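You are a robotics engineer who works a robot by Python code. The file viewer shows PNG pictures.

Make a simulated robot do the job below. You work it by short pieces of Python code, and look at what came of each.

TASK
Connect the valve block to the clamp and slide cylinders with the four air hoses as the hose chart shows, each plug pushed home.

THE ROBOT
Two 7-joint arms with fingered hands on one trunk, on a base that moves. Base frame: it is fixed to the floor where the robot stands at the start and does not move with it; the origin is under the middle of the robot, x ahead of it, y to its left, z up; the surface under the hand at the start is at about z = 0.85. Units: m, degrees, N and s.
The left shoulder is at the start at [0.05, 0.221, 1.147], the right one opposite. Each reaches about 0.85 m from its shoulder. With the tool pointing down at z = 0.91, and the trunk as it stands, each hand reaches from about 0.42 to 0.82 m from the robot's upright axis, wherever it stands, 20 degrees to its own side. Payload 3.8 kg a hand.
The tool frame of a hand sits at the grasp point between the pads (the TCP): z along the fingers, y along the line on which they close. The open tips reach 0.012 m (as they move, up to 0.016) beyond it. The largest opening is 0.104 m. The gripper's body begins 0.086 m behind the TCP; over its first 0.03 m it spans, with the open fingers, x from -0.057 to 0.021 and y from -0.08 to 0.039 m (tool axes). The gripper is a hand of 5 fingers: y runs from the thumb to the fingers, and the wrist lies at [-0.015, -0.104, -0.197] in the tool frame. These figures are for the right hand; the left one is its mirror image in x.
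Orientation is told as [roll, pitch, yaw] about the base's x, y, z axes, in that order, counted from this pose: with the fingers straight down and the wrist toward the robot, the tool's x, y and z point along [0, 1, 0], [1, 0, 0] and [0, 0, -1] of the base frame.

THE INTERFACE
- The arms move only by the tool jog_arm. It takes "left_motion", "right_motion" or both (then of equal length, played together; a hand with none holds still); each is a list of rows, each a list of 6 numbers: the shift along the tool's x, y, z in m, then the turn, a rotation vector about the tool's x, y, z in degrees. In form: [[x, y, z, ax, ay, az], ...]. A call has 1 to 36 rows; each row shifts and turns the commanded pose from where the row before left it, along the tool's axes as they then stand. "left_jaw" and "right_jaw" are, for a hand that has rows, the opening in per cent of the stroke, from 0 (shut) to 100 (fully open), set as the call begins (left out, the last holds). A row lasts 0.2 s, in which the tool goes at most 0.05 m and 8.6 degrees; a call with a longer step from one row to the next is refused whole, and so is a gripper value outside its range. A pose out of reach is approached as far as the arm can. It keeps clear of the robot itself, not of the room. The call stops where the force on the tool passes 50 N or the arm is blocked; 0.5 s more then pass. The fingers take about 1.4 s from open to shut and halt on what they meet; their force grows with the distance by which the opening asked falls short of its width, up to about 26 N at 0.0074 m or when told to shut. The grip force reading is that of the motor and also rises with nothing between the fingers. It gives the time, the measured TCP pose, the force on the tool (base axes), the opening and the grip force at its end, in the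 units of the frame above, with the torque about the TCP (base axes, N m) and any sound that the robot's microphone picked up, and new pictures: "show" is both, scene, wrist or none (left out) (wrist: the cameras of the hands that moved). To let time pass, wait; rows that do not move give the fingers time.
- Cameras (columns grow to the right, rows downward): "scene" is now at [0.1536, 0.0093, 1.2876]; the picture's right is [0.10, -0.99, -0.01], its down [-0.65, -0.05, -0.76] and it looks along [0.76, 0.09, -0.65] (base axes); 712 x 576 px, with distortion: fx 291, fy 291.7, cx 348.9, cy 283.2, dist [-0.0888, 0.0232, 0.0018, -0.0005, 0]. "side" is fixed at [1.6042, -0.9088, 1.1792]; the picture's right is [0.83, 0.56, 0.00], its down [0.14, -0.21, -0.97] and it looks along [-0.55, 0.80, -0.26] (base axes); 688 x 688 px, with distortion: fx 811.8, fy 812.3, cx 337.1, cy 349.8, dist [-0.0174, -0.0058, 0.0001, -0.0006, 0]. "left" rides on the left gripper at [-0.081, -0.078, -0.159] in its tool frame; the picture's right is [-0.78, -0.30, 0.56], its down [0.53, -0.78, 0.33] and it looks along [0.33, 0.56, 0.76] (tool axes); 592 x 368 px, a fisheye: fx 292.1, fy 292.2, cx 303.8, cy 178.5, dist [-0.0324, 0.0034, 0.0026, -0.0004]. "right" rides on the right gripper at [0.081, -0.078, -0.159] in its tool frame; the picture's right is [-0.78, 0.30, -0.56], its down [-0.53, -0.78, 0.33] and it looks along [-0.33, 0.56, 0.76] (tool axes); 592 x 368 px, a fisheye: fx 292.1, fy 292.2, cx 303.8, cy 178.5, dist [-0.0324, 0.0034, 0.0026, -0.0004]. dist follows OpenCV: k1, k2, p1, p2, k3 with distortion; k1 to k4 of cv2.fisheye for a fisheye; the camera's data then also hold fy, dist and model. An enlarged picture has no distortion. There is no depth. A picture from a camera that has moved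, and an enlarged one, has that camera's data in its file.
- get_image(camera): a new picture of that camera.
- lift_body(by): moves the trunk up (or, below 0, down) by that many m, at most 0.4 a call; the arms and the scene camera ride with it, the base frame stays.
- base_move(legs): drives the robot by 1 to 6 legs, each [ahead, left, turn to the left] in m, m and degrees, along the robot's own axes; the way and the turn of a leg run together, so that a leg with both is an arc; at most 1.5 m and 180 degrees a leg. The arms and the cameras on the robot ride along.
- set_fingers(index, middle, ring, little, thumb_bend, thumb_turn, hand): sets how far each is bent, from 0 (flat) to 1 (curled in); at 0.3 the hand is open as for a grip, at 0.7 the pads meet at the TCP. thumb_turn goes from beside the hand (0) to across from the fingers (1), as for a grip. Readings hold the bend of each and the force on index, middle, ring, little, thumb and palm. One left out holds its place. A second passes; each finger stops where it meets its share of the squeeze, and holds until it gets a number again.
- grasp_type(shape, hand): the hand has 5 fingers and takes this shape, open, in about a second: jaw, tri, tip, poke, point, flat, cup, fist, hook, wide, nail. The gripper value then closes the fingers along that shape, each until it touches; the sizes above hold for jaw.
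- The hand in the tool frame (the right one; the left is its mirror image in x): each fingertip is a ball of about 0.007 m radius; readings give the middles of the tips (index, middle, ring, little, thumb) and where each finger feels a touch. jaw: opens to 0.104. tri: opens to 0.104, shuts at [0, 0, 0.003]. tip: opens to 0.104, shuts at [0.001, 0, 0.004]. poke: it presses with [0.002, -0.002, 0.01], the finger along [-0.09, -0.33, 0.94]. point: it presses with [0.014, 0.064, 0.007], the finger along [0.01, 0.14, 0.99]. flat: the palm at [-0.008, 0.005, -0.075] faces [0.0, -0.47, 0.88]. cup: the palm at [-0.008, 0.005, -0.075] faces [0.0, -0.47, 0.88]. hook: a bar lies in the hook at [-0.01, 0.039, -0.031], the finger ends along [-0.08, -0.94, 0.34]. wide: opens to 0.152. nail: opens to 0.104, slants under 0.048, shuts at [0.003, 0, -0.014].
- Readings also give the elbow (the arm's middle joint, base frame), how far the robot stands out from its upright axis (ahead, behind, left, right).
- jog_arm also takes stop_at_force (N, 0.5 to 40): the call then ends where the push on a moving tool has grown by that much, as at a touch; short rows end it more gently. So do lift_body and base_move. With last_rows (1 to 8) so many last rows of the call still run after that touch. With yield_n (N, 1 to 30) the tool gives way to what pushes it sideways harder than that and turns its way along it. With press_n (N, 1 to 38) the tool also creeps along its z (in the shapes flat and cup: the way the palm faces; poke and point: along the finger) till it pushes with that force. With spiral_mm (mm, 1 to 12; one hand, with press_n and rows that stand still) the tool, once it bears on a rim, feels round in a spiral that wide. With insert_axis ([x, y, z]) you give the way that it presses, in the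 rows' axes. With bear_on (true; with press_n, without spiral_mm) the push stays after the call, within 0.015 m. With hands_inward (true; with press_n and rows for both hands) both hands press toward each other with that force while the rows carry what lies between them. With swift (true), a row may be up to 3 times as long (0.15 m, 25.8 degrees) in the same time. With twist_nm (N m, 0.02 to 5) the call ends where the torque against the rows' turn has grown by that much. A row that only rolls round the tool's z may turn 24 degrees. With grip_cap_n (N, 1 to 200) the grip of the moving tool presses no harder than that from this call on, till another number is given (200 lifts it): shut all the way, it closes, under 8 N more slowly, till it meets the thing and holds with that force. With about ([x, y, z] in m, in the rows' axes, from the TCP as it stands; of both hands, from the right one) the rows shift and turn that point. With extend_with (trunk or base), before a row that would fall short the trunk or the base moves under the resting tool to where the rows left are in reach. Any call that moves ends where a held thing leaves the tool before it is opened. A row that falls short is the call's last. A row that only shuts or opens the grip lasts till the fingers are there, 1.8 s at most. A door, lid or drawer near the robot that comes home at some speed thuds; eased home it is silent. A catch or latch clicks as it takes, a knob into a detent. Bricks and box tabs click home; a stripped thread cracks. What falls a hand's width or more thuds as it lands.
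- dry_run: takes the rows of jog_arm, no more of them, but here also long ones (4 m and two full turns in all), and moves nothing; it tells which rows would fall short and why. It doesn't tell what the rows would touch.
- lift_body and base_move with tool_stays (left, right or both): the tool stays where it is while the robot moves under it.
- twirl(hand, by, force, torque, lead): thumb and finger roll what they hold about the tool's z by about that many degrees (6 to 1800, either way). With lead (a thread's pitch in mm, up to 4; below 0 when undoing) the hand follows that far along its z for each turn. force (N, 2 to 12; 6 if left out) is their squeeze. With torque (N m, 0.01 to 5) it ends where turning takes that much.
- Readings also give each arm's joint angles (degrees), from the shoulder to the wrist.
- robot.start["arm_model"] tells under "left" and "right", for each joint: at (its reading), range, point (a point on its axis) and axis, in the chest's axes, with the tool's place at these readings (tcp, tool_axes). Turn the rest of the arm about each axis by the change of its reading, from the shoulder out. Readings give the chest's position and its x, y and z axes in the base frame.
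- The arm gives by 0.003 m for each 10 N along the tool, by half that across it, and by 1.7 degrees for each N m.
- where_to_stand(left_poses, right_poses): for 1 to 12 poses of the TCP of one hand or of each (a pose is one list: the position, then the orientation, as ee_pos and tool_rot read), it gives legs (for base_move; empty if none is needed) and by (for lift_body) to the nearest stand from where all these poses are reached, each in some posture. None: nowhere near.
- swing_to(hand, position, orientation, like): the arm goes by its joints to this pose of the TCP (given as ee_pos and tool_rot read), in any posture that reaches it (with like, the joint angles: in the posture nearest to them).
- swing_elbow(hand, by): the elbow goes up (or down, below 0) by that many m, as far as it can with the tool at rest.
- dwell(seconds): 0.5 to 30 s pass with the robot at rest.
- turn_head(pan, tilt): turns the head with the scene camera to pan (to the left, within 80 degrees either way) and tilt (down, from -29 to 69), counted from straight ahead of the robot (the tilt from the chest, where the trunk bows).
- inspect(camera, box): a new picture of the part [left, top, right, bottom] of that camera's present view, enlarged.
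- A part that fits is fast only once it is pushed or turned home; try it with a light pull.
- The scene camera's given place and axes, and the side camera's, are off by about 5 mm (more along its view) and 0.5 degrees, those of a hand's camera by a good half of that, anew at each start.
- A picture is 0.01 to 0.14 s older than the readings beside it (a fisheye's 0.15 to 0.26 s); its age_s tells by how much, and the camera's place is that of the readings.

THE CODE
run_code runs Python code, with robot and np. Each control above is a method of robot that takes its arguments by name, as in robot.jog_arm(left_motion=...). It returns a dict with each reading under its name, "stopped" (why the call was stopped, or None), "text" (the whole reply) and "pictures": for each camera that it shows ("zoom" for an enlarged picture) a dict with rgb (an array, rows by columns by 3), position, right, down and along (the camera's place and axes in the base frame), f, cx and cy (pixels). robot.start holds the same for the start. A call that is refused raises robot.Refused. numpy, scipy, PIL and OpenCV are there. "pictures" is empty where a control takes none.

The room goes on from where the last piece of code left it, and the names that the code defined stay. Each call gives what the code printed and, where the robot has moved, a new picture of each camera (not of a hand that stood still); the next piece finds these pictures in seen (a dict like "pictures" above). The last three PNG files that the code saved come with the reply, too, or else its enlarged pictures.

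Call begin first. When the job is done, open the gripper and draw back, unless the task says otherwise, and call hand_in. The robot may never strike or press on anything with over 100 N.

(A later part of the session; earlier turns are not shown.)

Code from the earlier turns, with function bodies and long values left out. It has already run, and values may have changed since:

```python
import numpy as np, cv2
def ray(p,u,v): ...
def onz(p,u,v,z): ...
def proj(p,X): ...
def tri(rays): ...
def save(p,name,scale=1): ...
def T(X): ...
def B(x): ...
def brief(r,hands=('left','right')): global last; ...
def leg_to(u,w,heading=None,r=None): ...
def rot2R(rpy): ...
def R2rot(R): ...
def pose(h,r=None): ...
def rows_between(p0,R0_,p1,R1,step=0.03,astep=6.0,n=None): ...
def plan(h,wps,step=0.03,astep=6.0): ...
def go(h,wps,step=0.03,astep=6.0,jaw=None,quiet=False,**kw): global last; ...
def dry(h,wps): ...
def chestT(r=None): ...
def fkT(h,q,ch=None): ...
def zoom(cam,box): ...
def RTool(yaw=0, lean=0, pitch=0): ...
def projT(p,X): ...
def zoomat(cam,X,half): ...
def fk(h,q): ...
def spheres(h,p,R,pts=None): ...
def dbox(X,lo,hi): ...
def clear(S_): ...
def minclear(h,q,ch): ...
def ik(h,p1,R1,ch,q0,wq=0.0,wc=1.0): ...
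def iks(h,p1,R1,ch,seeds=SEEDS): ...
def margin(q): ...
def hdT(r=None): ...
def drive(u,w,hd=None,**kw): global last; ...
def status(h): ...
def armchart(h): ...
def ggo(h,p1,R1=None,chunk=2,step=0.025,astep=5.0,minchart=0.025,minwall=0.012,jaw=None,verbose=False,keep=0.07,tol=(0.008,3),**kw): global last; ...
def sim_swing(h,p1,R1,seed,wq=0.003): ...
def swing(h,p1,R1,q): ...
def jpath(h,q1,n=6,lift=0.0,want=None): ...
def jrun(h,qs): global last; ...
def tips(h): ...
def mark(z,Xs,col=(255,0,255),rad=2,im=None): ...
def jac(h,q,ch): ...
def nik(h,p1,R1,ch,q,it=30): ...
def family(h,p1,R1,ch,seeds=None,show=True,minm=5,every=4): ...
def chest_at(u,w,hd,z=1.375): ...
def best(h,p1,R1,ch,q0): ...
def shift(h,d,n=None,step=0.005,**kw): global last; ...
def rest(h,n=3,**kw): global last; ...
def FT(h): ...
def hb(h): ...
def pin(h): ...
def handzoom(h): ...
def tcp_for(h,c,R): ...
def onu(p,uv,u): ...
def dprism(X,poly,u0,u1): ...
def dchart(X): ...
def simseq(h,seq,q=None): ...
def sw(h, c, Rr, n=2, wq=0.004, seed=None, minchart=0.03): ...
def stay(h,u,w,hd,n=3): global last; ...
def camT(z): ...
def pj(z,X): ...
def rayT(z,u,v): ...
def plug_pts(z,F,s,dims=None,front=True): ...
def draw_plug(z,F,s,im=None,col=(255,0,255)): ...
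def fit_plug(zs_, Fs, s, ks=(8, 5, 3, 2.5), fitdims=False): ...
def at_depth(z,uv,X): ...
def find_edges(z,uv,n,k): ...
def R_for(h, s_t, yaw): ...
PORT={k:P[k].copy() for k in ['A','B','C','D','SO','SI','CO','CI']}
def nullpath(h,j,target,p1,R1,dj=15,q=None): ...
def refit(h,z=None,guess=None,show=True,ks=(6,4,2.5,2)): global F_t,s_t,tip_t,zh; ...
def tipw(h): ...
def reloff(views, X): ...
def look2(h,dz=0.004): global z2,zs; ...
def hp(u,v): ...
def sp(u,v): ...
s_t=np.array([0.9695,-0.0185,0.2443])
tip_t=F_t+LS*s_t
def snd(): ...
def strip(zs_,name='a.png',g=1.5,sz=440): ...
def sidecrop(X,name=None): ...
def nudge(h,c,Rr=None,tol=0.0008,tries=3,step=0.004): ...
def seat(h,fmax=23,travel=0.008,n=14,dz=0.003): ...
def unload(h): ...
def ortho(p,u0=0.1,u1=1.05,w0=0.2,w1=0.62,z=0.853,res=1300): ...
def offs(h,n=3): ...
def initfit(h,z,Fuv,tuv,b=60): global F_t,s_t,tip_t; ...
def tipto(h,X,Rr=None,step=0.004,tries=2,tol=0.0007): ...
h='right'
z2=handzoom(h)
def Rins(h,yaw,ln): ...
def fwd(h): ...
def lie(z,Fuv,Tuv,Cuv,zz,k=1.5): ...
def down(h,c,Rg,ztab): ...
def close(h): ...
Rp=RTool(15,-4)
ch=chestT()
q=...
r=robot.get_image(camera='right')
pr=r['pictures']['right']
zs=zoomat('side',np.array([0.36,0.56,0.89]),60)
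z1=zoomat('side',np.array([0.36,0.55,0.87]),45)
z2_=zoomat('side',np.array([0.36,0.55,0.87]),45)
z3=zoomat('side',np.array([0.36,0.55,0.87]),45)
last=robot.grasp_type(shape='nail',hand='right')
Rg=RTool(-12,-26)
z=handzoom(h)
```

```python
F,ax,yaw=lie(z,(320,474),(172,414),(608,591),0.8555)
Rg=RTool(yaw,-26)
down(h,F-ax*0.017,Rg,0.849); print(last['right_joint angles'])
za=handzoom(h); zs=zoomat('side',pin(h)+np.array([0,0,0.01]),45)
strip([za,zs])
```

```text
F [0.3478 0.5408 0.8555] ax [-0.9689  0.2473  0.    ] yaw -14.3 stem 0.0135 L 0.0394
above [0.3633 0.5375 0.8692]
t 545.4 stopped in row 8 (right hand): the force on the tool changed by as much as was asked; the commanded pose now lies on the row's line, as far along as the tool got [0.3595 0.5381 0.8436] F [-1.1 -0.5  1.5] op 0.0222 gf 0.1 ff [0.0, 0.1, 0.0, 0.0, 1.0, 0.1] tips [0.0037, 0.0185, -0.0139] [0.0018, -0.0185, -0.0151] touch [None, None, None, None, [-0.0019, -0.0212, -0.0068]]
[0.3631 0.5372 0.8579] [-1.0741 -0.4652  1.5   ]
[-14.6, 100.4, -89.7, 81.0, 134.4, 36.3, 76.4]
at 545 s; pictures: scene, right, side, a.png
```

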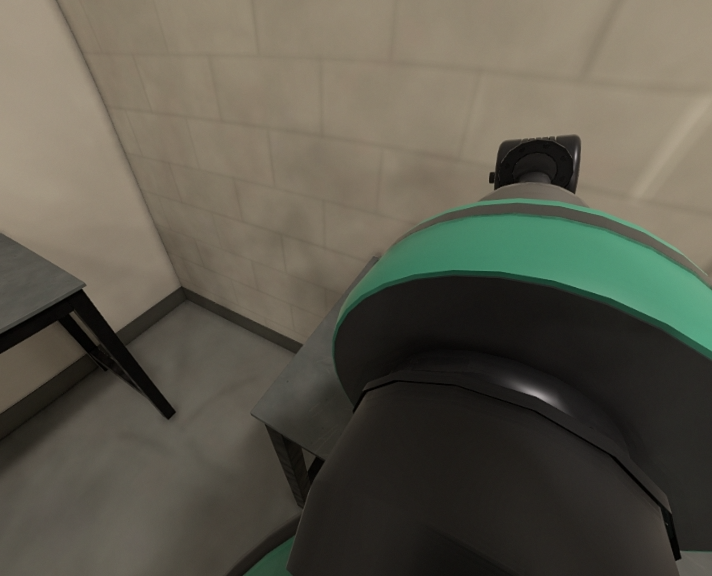

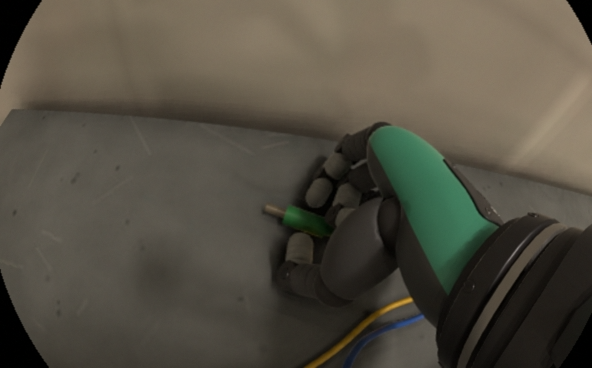

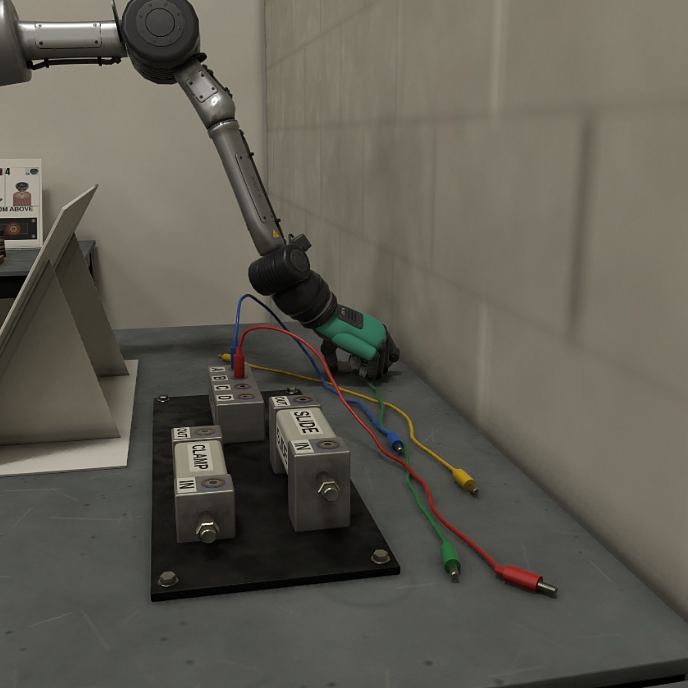

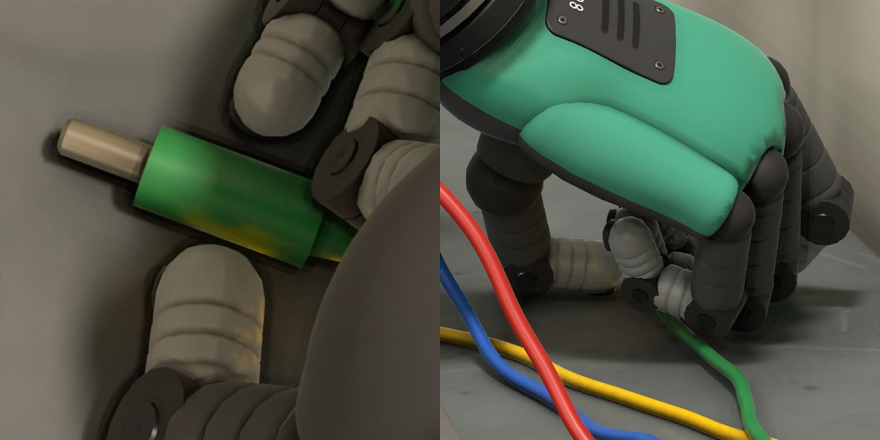

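```python
shift(h,-ax*0.002+np.array([0,0,0.0005]),n=1)
close(h)
za=handzoom(h)
shift(h,np.array([0,0,0.024]),n=6); hb(h)
shift(h,np.array([0.01,-0.01,0.06]),n=7); hb(h); print(pin(h),last['right_joint angles'],status(h))
zb=handzoom(h)
strip([za,zb])
```

```text
t 549.0 None [0.3604 0.538  0.8449] F [-0.  -0.7  2.9] op 0.0083 gf 10.3 ff [8.4, 0.1, 0.0, 0.1, 8.4, 0.1] tips [0.0045, 0.0095, -0.0141] [0.0027, -0.0114, -0.0161] touch [[0.003, 0.0065, -0.0133], None, None, None, [0.004, -0.0075, -0.0156]]
[0.364  0.5371 0.8592]
t 550.5 None [0.3599 0.5375 0.8665] F [0.2 0.6 0.9] op 0.0078 gf 10.2 ff [7.1, 0.0, 0.0, 0.0, 7.3, 0.0] tips [0.0026, 0.0101, -0.0145] [0.0033, -0.0128, -0.0161] touch [[0.0028, 0.0046, -0.0131], None, None, None, [0.0034, -0.0073, -0.0145]]
t 552.3 None [0.3697 0.528  0.927 ] F [0.6 0.1 0.1] op 0.0078 gf 10.1 ff [7.0, 0.1, 0.0, 0.0, 7.2, 0.0] tips [0.0026, 0.0101, -0.0145] [0.0033, -0.0128, -0.0161] touch [[0.0029, 0.0057, -0.0126], None, None, None, [0.0024, -0.0067, -0.0158]]
[0.3733 0.5271 0.9413] [-15.1, 114.8, -94.8, 94.0, 128.3, 39.6, 84.0] {'chart': 0.145, 'wall': 0.038, 'table': 0.089, 'valve': 0.13, 'slide': 0.247, 'clamp': 0.279, 'card': 0.711}
at 552 s; pictures: scene, right, side, a.png
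```

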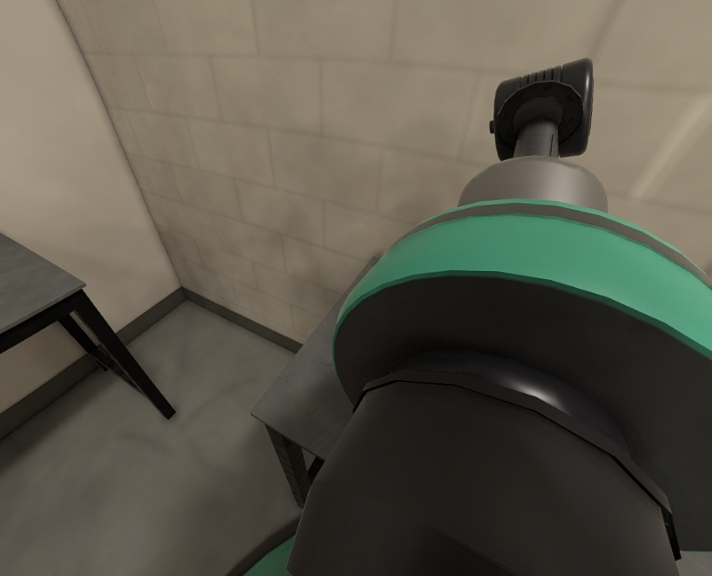

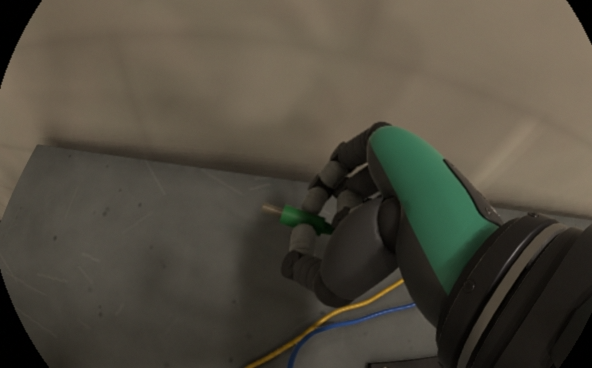

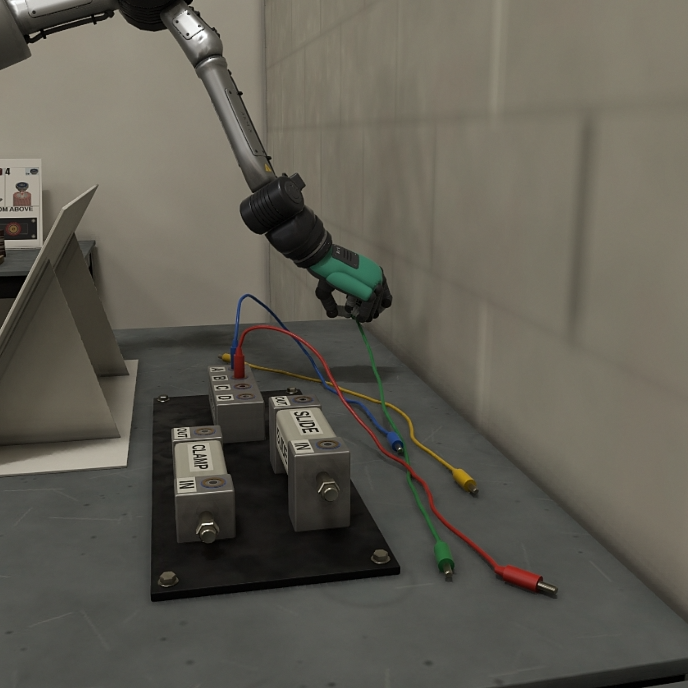

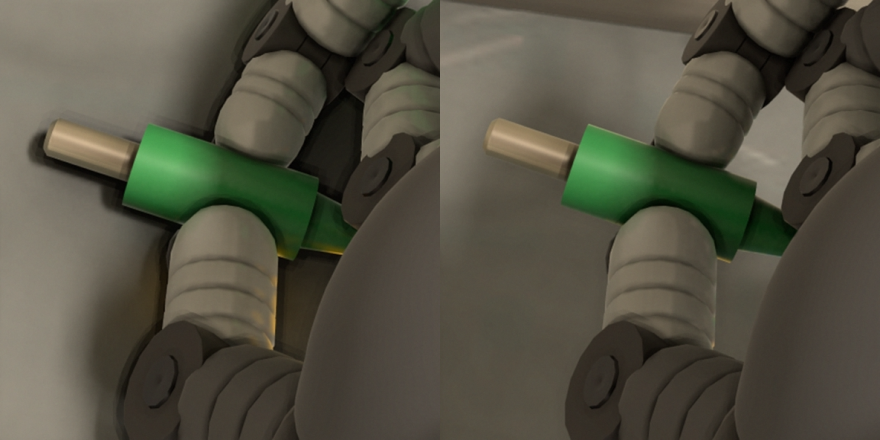

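```python
seq=[((0.42,0.50,1.0),RTool(15,-20)),((0.48,0.48,1.03),RTool(45,-10))]
q=np.array(last['right_joint angles']); ch=chestT()
for c,R in seq:
    res=ik(h,tcp_for(h,np.array(c),R),R,ch,q,0.004); q=res[0]
    print(c,np.round(q),np.round(res[1:],4),minclear(h,q,ch))
ch=chest_at(0.52,-0.227,74,1.28)
for c,R in [seq[-1],((0.56,0.44,1.03),RTool(80,5)),((0.585,0.39,1.01),RTool(105,30)),((0.58,0.355,0.98),RTool(121,58))]:
    res=ik(h,tcp_for(h,np.array(c),R),R,ch,q,0.004); q=res[0]
    print(c,np.round(q),np.round(res[1:],4),minclear(h,q,ch))
for c,R in seq: sw(h,np.array(c),R,2)
hb(h)
```

```text
(0.42, 0.5, 1.0) [ -22.  114. -108.   88.  104.   65.   86.] [0.0003 0.0119] {'chart': 0.154, 'wall': 0.056, 'table': 0.152, 'valve': 0.148, 'slide': 0.23, 'clamp': 0.279, 'card': 0.63}
(0.48, 0.48, 1.03) [ -25.  106. -121.   75.   98.   86.   68.] [0.0003 0.01  ] {'chart': 0.139, 'wall': 0.058, 'table': 0.188, 'valve': 0.164, 'slide': 0.209, 'clamp': 0.262, 'card': 0.57}
(0.48, 0.48, 1.03) [  1. 132. -75.  97.  56.  30.  84.] [0.0028 0.1188] {'chart': 0.179, 'wall': 0.058, 'table': 0.188, 'valve': 0.164, 'slide': 0.209, 'clamp': 0.262, 'card': 0.57}
(0.56, 0.44, 1.03) [ 14. 134. -89.  99.  40.  42.  51.] [0.003  0.0829] {'chart': 0.136, 'wall': 0.106, 'table': 0.189, 'valve': 0.153, 'slide': 0.145, 'clamp': 0.203, 'card': 0.497}
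(0.585, 0.39, 1.01) [  2. 135. -97. 113.  71.  57. -16.] [0.0039 0.129 ] {'chart': 0.075, 'wall': 0.185, 'table': 0.166, 'valve': 0.115, 'slide': 0.111, 'clamp': 0.153, 'card': 0.45}
(0.58, 0.355, 0.98) [  12.  122. -112.  113.   78.   76.  -62.] [0.0005 0.0239] {'chart': 0.08, 'wall': 0.234, 'table': 0.12, 'valve': 0.073, 'slide': 0.083, 'clamp': 0.074, 'card': 0.408}
  t 553.3 None [-16.8, 115.6, -102.3, 92.2, 112.7, 51.2, 87.4] dq 1 0.157 0.049
  t 554.2 None [-18.7, 114.9, -109.2, 88.0, 102.5, 63.7, 86.0] dq 2 0.156 0.055
t 554.2 stopped None
  right T [0.4181 0.5004 0.9858] rot [20.0, 0.0, 61.5] F [-0.4, -0.5, -0.2] op 0.0077 gf 9.9 q [-18.7, 114.9, -109.2, 88.0, 102.5, 63.7, 86.0] elbT [0.3225 0.2653 1.373 ]
  base T [ 0.3327 -0.2384] 133.0 chest [ 0.3557 -0.2357  1.2814] trunk [-0.351, 0.105]
  t 555.6 None [-19.2, 111.2, -116.3, 81.8, 98.5, 74.6, 77.4] dq 1 0.15 0.053
  t 556.5 None [-19.8, 107.2, -123.6, 75.4, 96.0, 84.8, 67.7] dq 3 0.143 0.058
t 556.5 stopped None
  right T [0.4793 0.4798 1.0152] rot [9.9, 0.2, 91.6] F [0.4, 0.2, 0.6] op 0.0077 gf 9.9 q [-19.8, 107.2, -123.6, 75.4, 96.0, 84.8, 67.7] elbT [0.3393 0.2709 1.3448]
  base T [ 0.3326 -0.2383] 133.0 chest [ 0.3559 -0.2355  1.2814] trunk [-0.351, 0.105]
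t 556.5 None [0.4793 0.4798 1.0152] F [0.2 0.4 0.6] op 0.0077 gf 9.9 ff [6.9, 0.2, 0.0, 0.0, 7.2, 0.0] tips [0.0037, 0.0095, -0.0138] [0.003, -0.0119, -0.0164] touch [[0.0024, 0.0051, -0.013], None, None, None, [0.0029, -0.0079, -0.0152]]
at 557 s; pictures: scene, right, side
```

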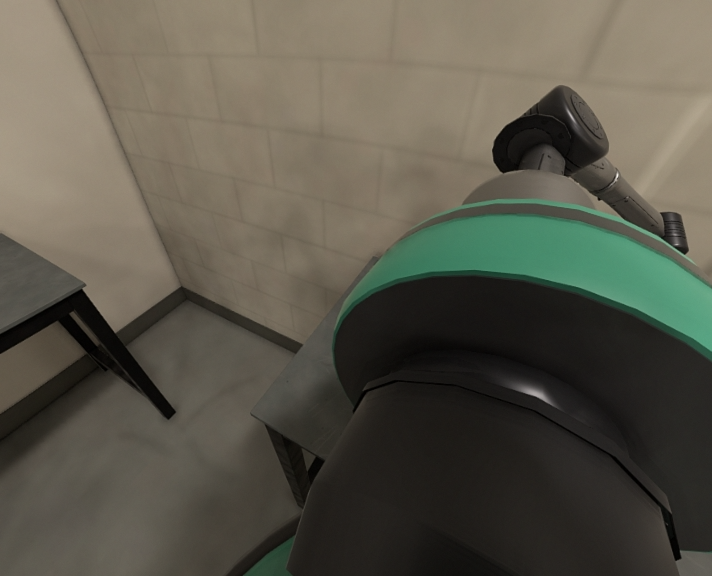

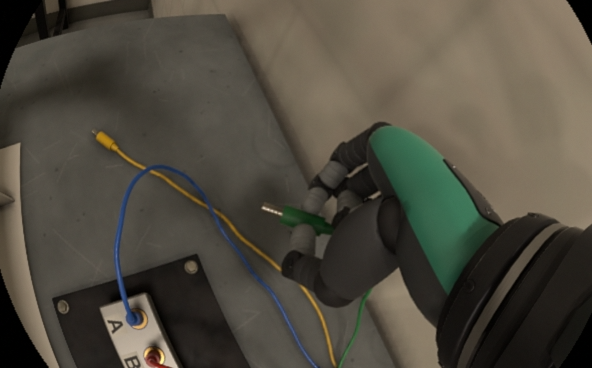

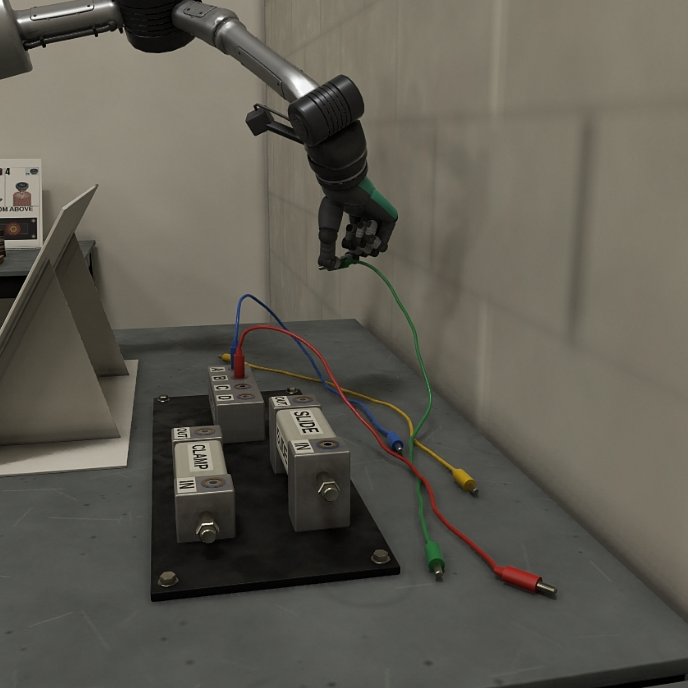

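```python
stay(h,0.52,-0.227,74,3); hb(h); print(status(h),last['right_joint angles'],hdT())
for c,R in [((0.56,0.44,1.03),RTool(80,5)),((0.585,0.39,1.01),RTool(105,30)),((0.58,0.355,0.98),RTool(121,58))]:
    sw(h,np.array(c),R,2)
hb(h)
zb=handzoom(h); refit(h,zb)
zs=zoomat('side',pin(h),60)
strip([zb,zs])
```

```text
None [ 0.397  -0.2326] 82.0 [0.4788 0.48   1.0301] [-24.2, 121.6, -102.2, 86.9, 87.2, 70.5, 67.3] 0.165 0.165
   None [ 0.4574 -0.229 ] 78.3 [0.4795 0.4812 1.0294] [-27.1, 131.3, -86.3, 93.5, 84.5, 59.2, 69.7] 0.173 0.173
   None [ 0.5192 -0.2277] 74.2 [0.4795 0.4815 1.0295] [-30.3, 138.5, -70.1, 96.4, 83.7, 48.2, 73.6] 0.18 0.18
t 566.2 None [0.4799 0.4818 1.0147] F [-0.5 -0.6 -0.3] op 0.0075 gf 10.6 ff [6.9, 0.1, 0.0, 0.1, 7.1, 0.0] tips [0.0037, 0.0095, -0.0138] [0.0029, -0.0126, -0.0156] touch [[0.0033, 0.0047, -0.013], None, None, None, [0.0035, -0.0073, -0.015]]
{'chart': 0.18, 'wall': 0.056, 'table': 0.187, 'valve': 0.165, 'slide': 0.21, 'clamp': 0.263, 'card': 0.571} [-30.3, 138.5, -70.1, 96.4, 83.7, 48.2, 73.6] 74.19999999999999
  t 567.7 None [2.9, 132.8, -80.8, 97.8, 51.9, 37.5, 65.6] dq 2 0.161 0.078
  t 568.6 None [10.0, 133.8, -88.3, 98.6, 43.0, 43.0, 49.3] dq 1 0.137 0.106
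t 568.6 stopped None
  right T [0.5618 0.4447 1.0161] rot [-4.9, 0.0, 126.9] F [0.0, 0.1, -1.6] op 0.0075 gf 10.3 q [10.0, 133.8, -88.3, 98.6, 43.0, 43.0, 49.3] elbT [0.6504 0.2047 1.4614]
  base T [ 0.5193 -0.2278] 120.9 chest [ 0.5397 -0.2309  1.2812] trunk [-0.352, 0.104]
  t 570.1 None [9.9, 136.0, -93.6, 106.5, 55.9, 45.4, 17.2] dq 2 0.092 0.143
  t 571.5 None [-4.2, 135.2, -95.1, 113.2, 74.6, 58.8, -17.4] dq 2 0.073 0.187
t 571.5 stopped None
  right T [0.5818 0.3976 0.9997] rot [-29.8, 0.1, 151.5] F [-0.3, -0.3, -0.5] op 0.008 gf 4.2 q [-4.2, 135.2, -95.1, 113.2, 74.6, 58.8, -17.4] elbT [0.6066 0.2161 1.464 ]
  base T [ 0.5192 -0.2278] 120.9 chest [ 0.539  -0.2322  1.2821] trunk [-0.352, 0.104]
  t 572.6 None [-8.2, 128.2, -97.6, 115.1, 84.1, 72.4, -42.8] dq 3 0.088 0.219
  t 573.7 None [-6.7, 119.2, -101.4, 112.8, 85.2, 83.7, -62.9] dq 1 0.079 0.233
t 573.7 stopped None
  right T [0.5736 0.3677 0.9752] rot [-57.8, 0.1, 167.6] F [0.6, -1.1, -0.4] op 0.008 gf 3.8 q [-6.7, 119.2, -101.4, 112.8, 85.2, 83.7, -62.9] elbT [0.6226 0.252  1.3983]
  base T [ 0.5192 -0.2277] 120.9 chest [ 0.5394 -0.2314  1.2817] trunk [-0.352, 0.104]
t 573.7 None [0.5736 0.3677 0.9752] F [ 1.2 -0.4 -0.4] op 0.008 gf 3.8 ff [3.4, 0.0, 0.0, 0.0, 3.6, 0.0] tips [0.0037, 0.0095, -0.0138] [0.0032, -0.0129, -0.0149] touch [[0.0032, 0.0052, -0.0127], None, None, None, [0.003, -0.0069, -0.0144]]
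s_t [0.9323 0.0023 0.3618] b 68.8 lat 0.1 F_t [ 0.0192  0.004  -0.0058] s [ 0.0976 -0.1637 -0.9817] tilt 11.0 res 0.53
at 574 s; pictures: scene, right, left, side, a.png
```

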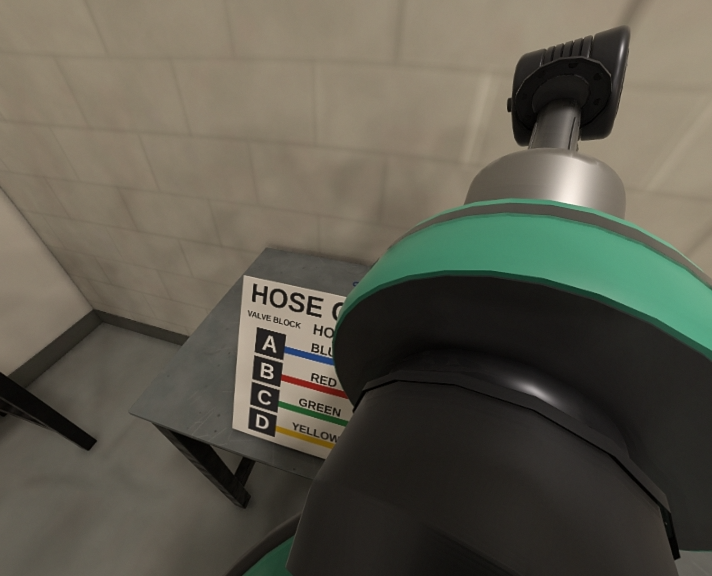

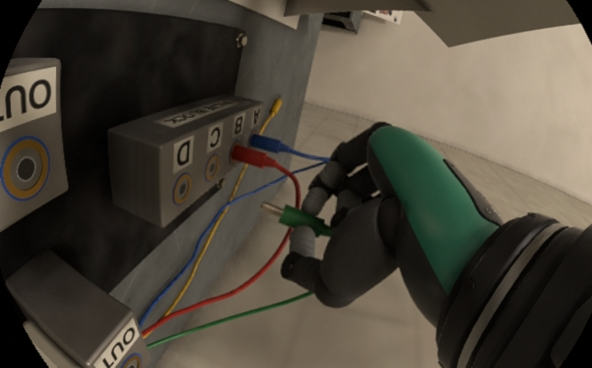

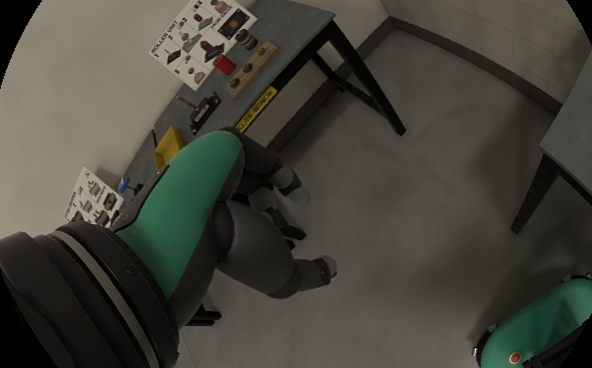

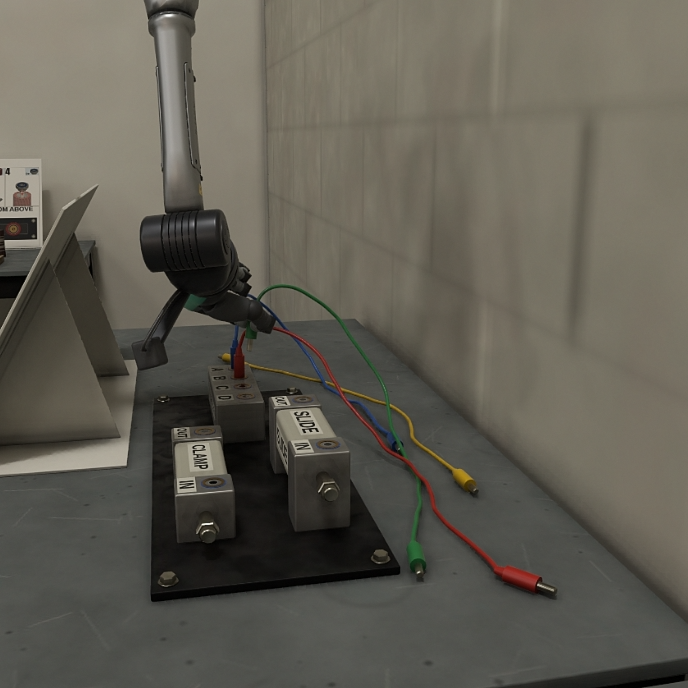

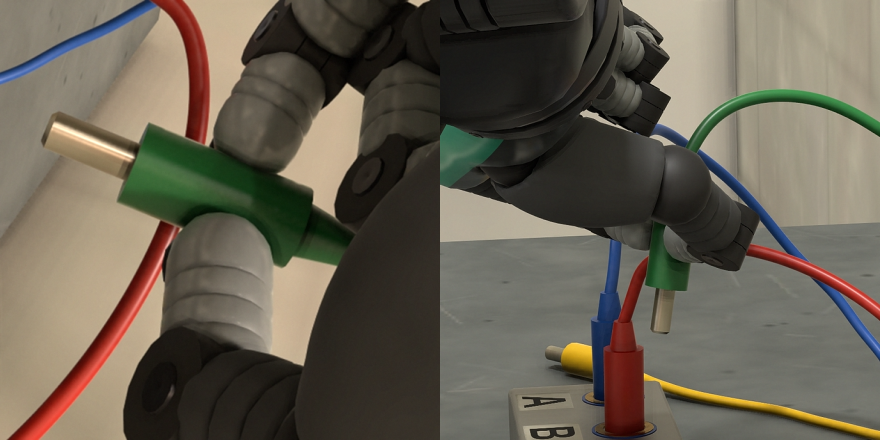

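```python
portC=np.array([0.566,0.344,0.904])
q=np.array(last['right_joint angles']); ch=chestT()
for yaw in (117,119,121):
    R=Rins(h,yaw,64); p=portC+np.array([0,0,-0.02])-R@tip_t
    res=ik(h,p,R,ch,q,0.002,0.0)
    print(yaw,np.round(res[0]),np.round(res[1],4),minclear(h,res[0],ch),np.round(p+R@np.array([0.081,-0.078,-0.159]),3))
Ri=Rins(h,119,64)
ggo(h,portC+np.array([0,0,0.025])-Ri@tip_t,Ri,step=0.01,keep=0.03); hb(h)
tipto(h,portC+np.array([0,0,0.009]),Ri); hb(h); print(tipw(h),status(h))
look2(h)
```

```text
117 [  -4.  105. -101.  108.   94.   86.  -75.] 0.0 {'chart': 0.045, 'wall': 0.246, 'table': 0.038, 'valve': 0.006, 'slide': 0.059, 'clamp': 0.018, 'card': 0.422} [0.713 0.235 0.909]
119 [  -4.  105. -101.  107.   92.   86.  -75.] 0.0 {'chart': 0.05, 'wall': 0.245, 'table': 0.038, 'valve': 0.006, 'slide': 0.057, 'clamp': 0.013, 'card': 0.418} [0.717 0.241 0.909]
121 [  -4.  105. -101.  106.   90.   86.  -74.] 0.0 {'chart': 0.054, 'wall': 0.243, 'table': 0.038, 'valve': 0.006, 'slide': 0.055, 'clamp': 0.007, 'card': 0.415} [0.721 0.246 0.909]
t 575.4 stopped None
  right T [0.5608 0.3592 0.9569] rot [-64.2, 0.2, 165.4] F [-0.5, -0.4, -1.2] op 0.008 gf 4.4 q [-3.7, 113.6, -102.2, 113.9, 90.3, 86.1, -73.2] elbT [0.6337 0.2596 1.372 ]
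  base T [ 0.5192 -0.2278] 120.9 chest [ 0.5396 -0.2312  1.2816] trunk [-0.352, 0.104]
  err 0.0016 m 0.3 deg swings 0 worst {'chart': 0.052, 'wall': 0.241, 'table': 0.082, 'valve': 0.05, 'slide': 0.077, 'clamp': 0.043, 'card': 0.414}
t 575.4 None [0.5608 0.3592 0.9569] F [-0.1 -0.6 -1.2] op 0.008 gf 4.4 ff [3.4, 0.1, 0.0, 0.0, 3.7, 0.0] tips [0.0037, 0.0095, -0.0138] [0.0032, -0.0129, -0.0149] touch [[0.0027, 0.0052, -0.0126], None, None, None, [0.0037, -0.0068, -0.0137]]
  tip err [ 2.  -0.9  0.7] [-3.5, 110.3, -102.4, 111.2, 90.8, 86.0, -73.2] {'chart': 0.054, 'wall': 0.245, 'table': 0.068, 'valve': 0.036, 'slide': 0.067, 'clamp': 0.032, 'card': 0.417}
t 578.1 None [0.5643 0.3582 0.9416] F [ 0.1  0.3 -0.5] op 0.0079 gf 5.0 ff [3.3, 0.0, 0.0, 0.1, 3.2, 0.0] tips [0.0034, 0.0102, -0.0139] [0.0028, -0.0132, -0.0159] touch [[0.0031, 0.0058, -0.0123], None, None, None, [0.0036, -0.0072, -0.0138]]
[0.568  0.3431 0.9137] {'chart': 0.054, 'wall': 0.245, 'table': 0.068, 'valve': 0.036, 'slide': 0.067, 'clamp': 0.032, 'card': 0.417}
at 578 s; pictures: scene, right, side, b.png, c.png
```

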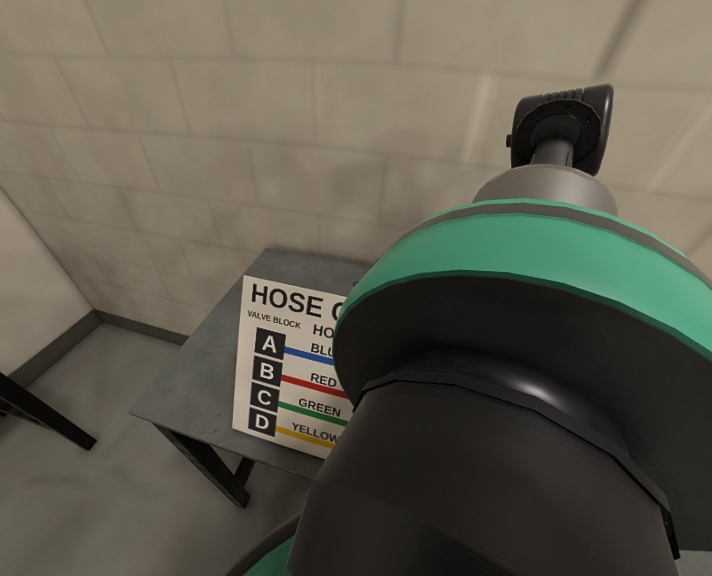

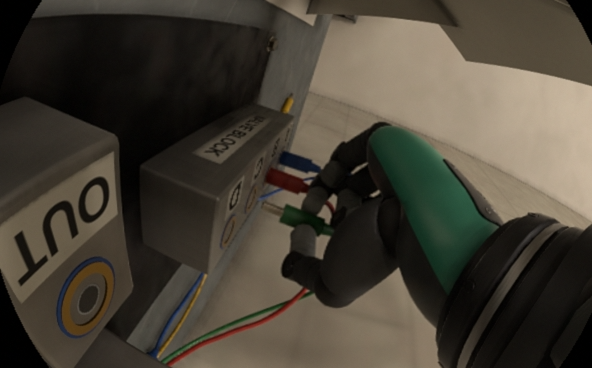

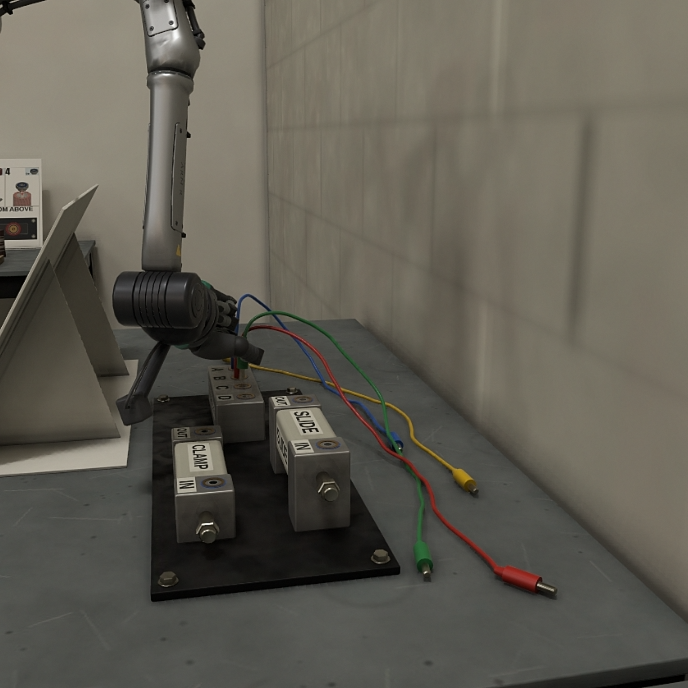

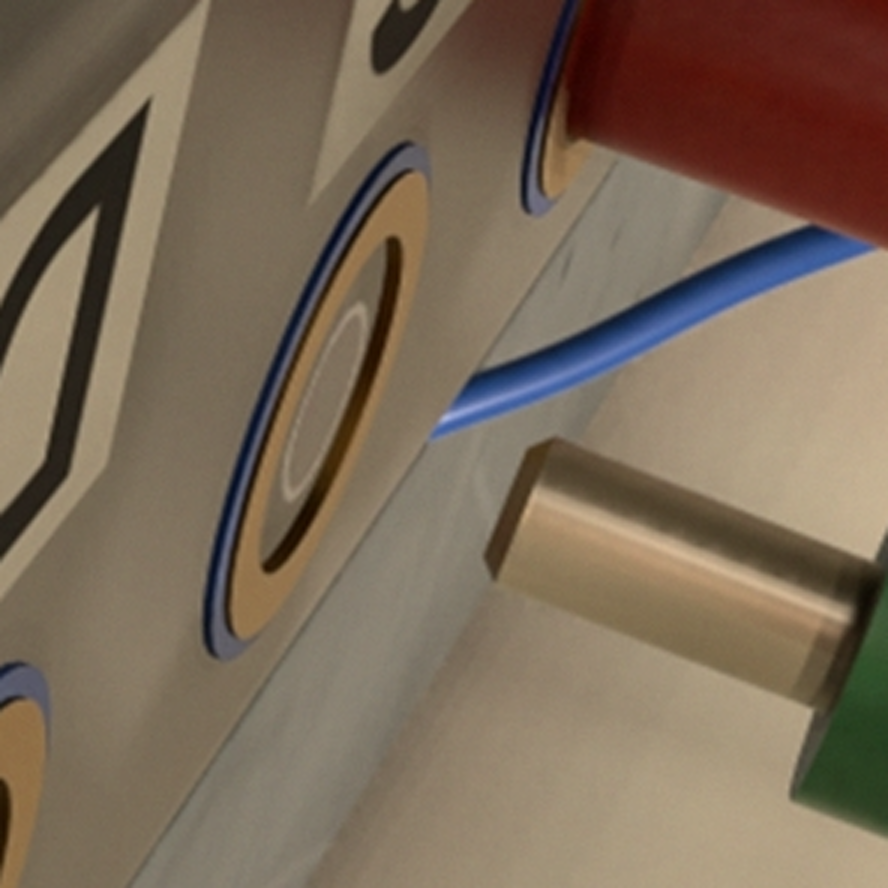

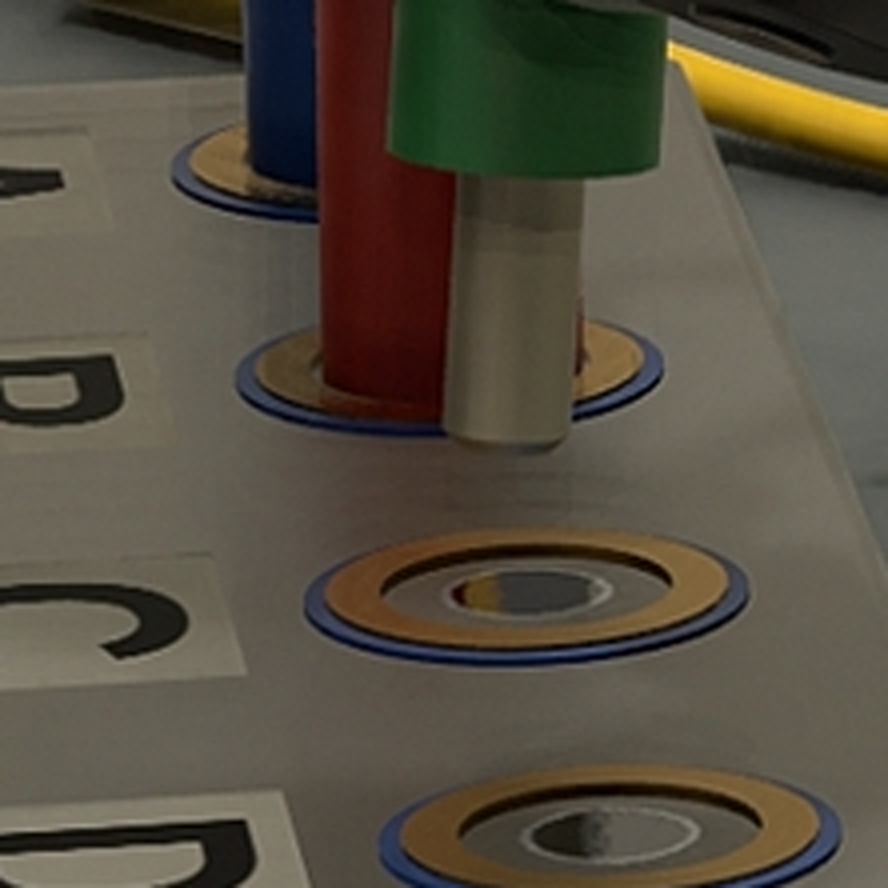

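```python
d,e=reloff([(z2,hp(508,504),hp(326,402)),(zs,sp(506,440),sp(529,594))],PORT['C']); print(d,e)
shift(h,np.array([-d[0]*0.9,-d[1]*0.9,0.003-d[2]]),n=3); rest(h,2); hb(h); print(tipw(h))
look2(h)
```

```text
[ 0.0037 -0.0011  0.0086] 0.0003209441814979715
t 579.7 None [0.5596 0.3607 0.9335] F [-1.  -0.4  0.1] op 0.008 gf 5.0 ff [3.4, 0.1, 0.0, 0.1, 3.4, 0.1] tips [0.0034, 0.0102, -0.0139] [0.0028, -0.0132, -0.0159] touch [[0.0037, 0.0045, -0.0134], None, None, None, [0.0025, -0.0069, -0.0136]]
[0.5633 0.3457 0.9055]
at 580 s; pictures: scene, right, side, b.png, c.png
```

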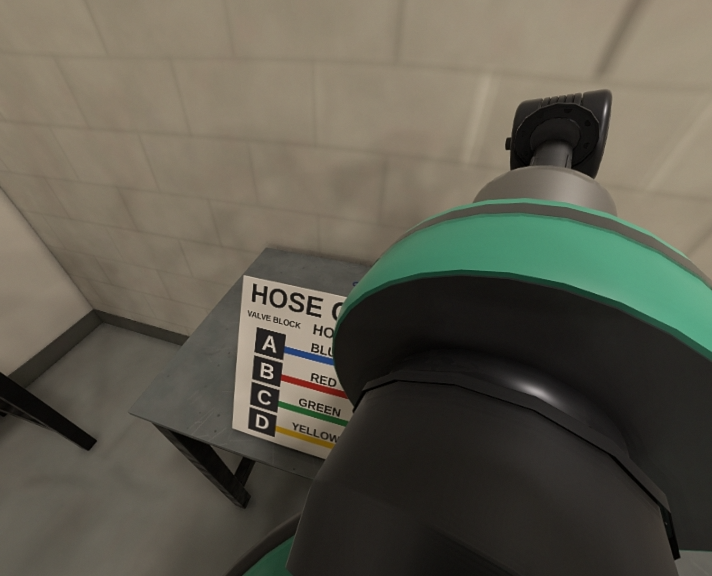

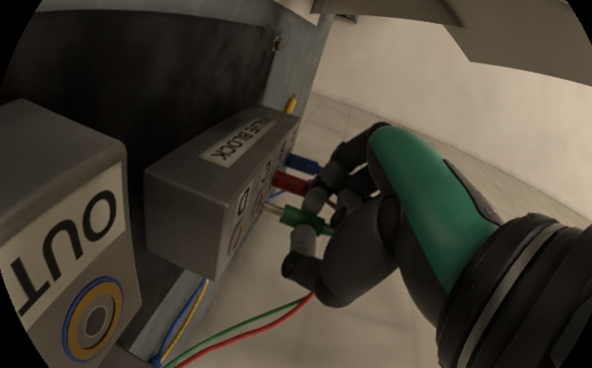

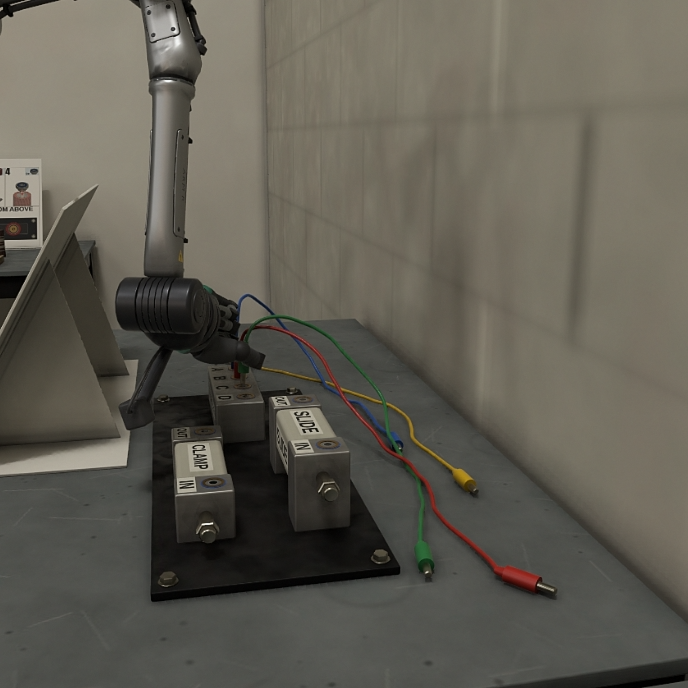

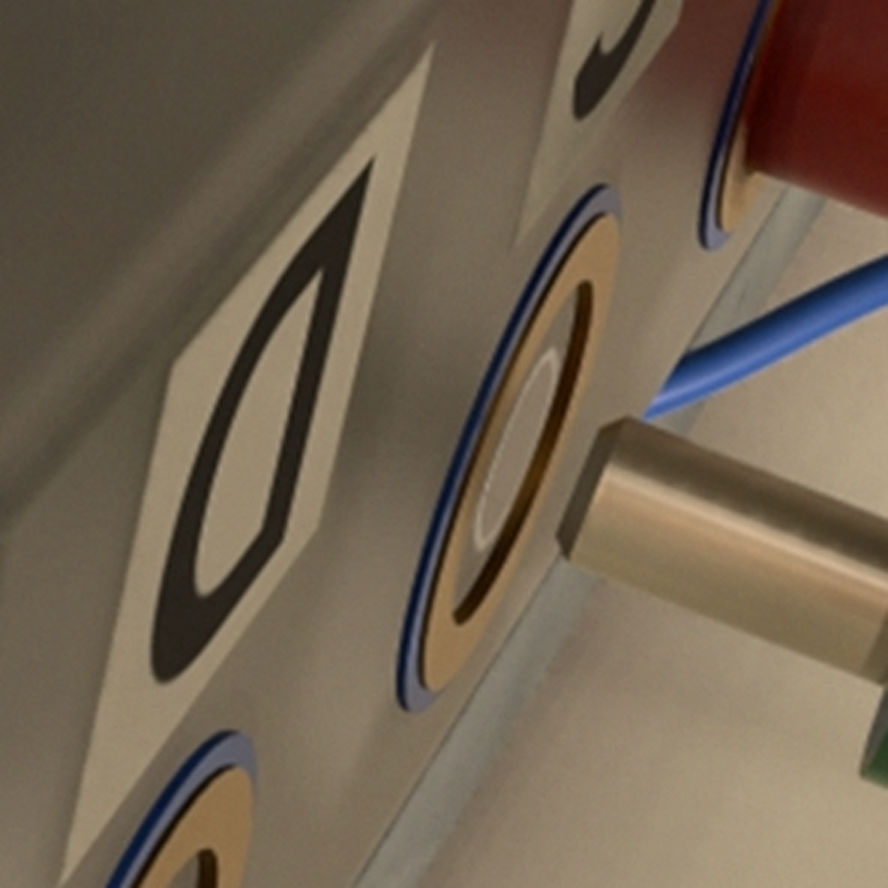

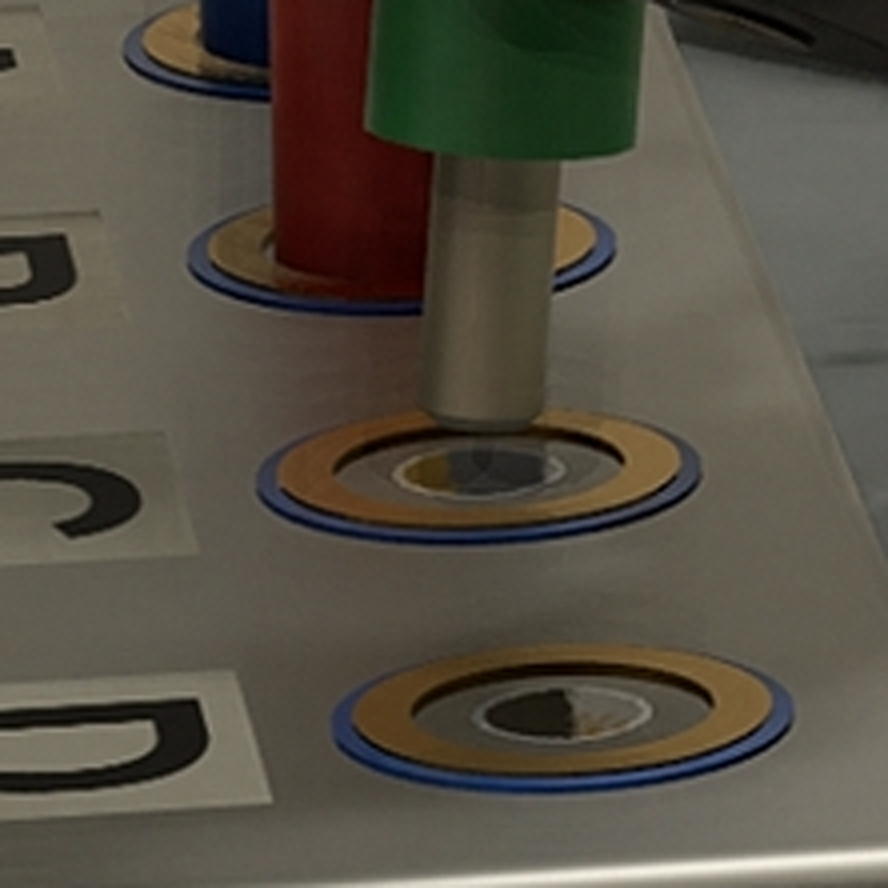

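```python
d,e=reloff([(z2,hp(579,484),hp(517,448)),(zs,sp(482,422),sp(480,471))],PORT['C']); print(d,e)
def enter(h,d,X):
    if np.linalg.norm(d[:2])>0.0008: shift(h,np.array([-d[0],-d[1],0])*0.7,n=1)
    p0=tipw(h)
    shift(h,np.array([0,0,-d[2]-0.0055]),n=6,stop_at_force=2.5); hb(h); dd=tipw(h)-p0; print('went',dd,'depth',-dd[2]-d[2],FT(h))
    za=handzoom(h); zc=zoomat('side',X+np.array([0,0,0.012]),25)
    if -dd[2]-d[2]<0.002:
        strip([za,zc]); print('NOT IN?'); return False
    refit(h,za,show=False)
    s=pose(h)[1]@s_t; print(s)
    shift(h,np.array([s[0],s[1],0])*0.022,n=2); print(FT(h))
    shift(h,np.array([0,0,-0.005]),n=4,stop_at_force=3); hb(h); print(tipw(h)-p0,FT(h))
    shift(h,np.array([0,0,-0.004]),n=4,stop_at_force=6,grip_cap_n=14); hb(h); print(tipw(h)-p0,FT(h))
    zb=handzoom(h); zd=zoomat('side',X+np.array([0,0,0.012]),25)
    strip([zc,zb,zd]); return True
enter(h,d,PORT['C'])
```

```text
[0.0007 0.0001 0.0027] 4.963025934274616e-05
t 581.6 stopped in row 6 (right hand): the force on the tool changed by as much as was asked; the commanded pose now lies on the row's line, as far along as the tool got [0.5607 0.3608 0.9267] F [ 0.7 -0.   0.3] op 0.0078 gf 6.1 ff [4.8, 0.0, 0.1, 0.1, 4.9, 0.0] tips [0.0042, 0.0096, -0.0138] [0.0027, -0.014, -0.0148] touch [[0.0028, 0.0052, -0.0131], None, None, None, [0.003, -0.0066, -0.0143]]
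went [ 0.0011  0.0001 -0.0068] depth 0.004117432679488534 [ 0.7068 -0.0197  0.3   ]
s_t [ 0.9886 -0.0454  0.1436] b 81.7 lat -2.6 F_t [ 0.0195  0.0037 -0.0054] s [ 0.1929 -0.2487 -0.9492] tilt 18.3 res 0.35
[ 0.1929 -0.2487 -0.9492]
[-0.3554 -0.0608  1.1   ]
t 583.8 stopped in row 4 (right hand): the force on the tool changed by as much as was asked; the commanded pose now lies on the row's line, as far along as the tool got [0.5645 0.353  0.9255] F [-0.8 -0.3  1.3] op 0.0076 gf 8.3 ff [7.6, 0.0, 0.0, 0.0, 7.2, 0.0] tips [0.0031, 0.0104, -0.0146] [0.0025, -0.0129, -0.0155] touch [[0.0026, 0.0054, -0.0105], None, None, None, [0.0022, -0.0077, -0.0139]]
[ 0.0071 -0.0097 -0.0078] [-0.7874 -0.3317  1.3   ]
t 585.2 None [0.5633 0.3522 0.9241] F [-2.6  0.1  4.3] op 0.007 gf 13.9 ff [13.1, 0.1, 0.1, 0.1, 11.3, 0.0] tips [0.0067, 0.0094, -0.0139] [0.0015, -0.0112, -0.0151] touch [[0.0082, 0.0048, -0.0067], None, None, None, [0.0041, -0.0069, -0.0109]]
[ 0.0056 -0.0104 -0.0092] [-2.6133  0.1437  4.3   ]
at 585 s; pictures: scene, right, side, a.png
```

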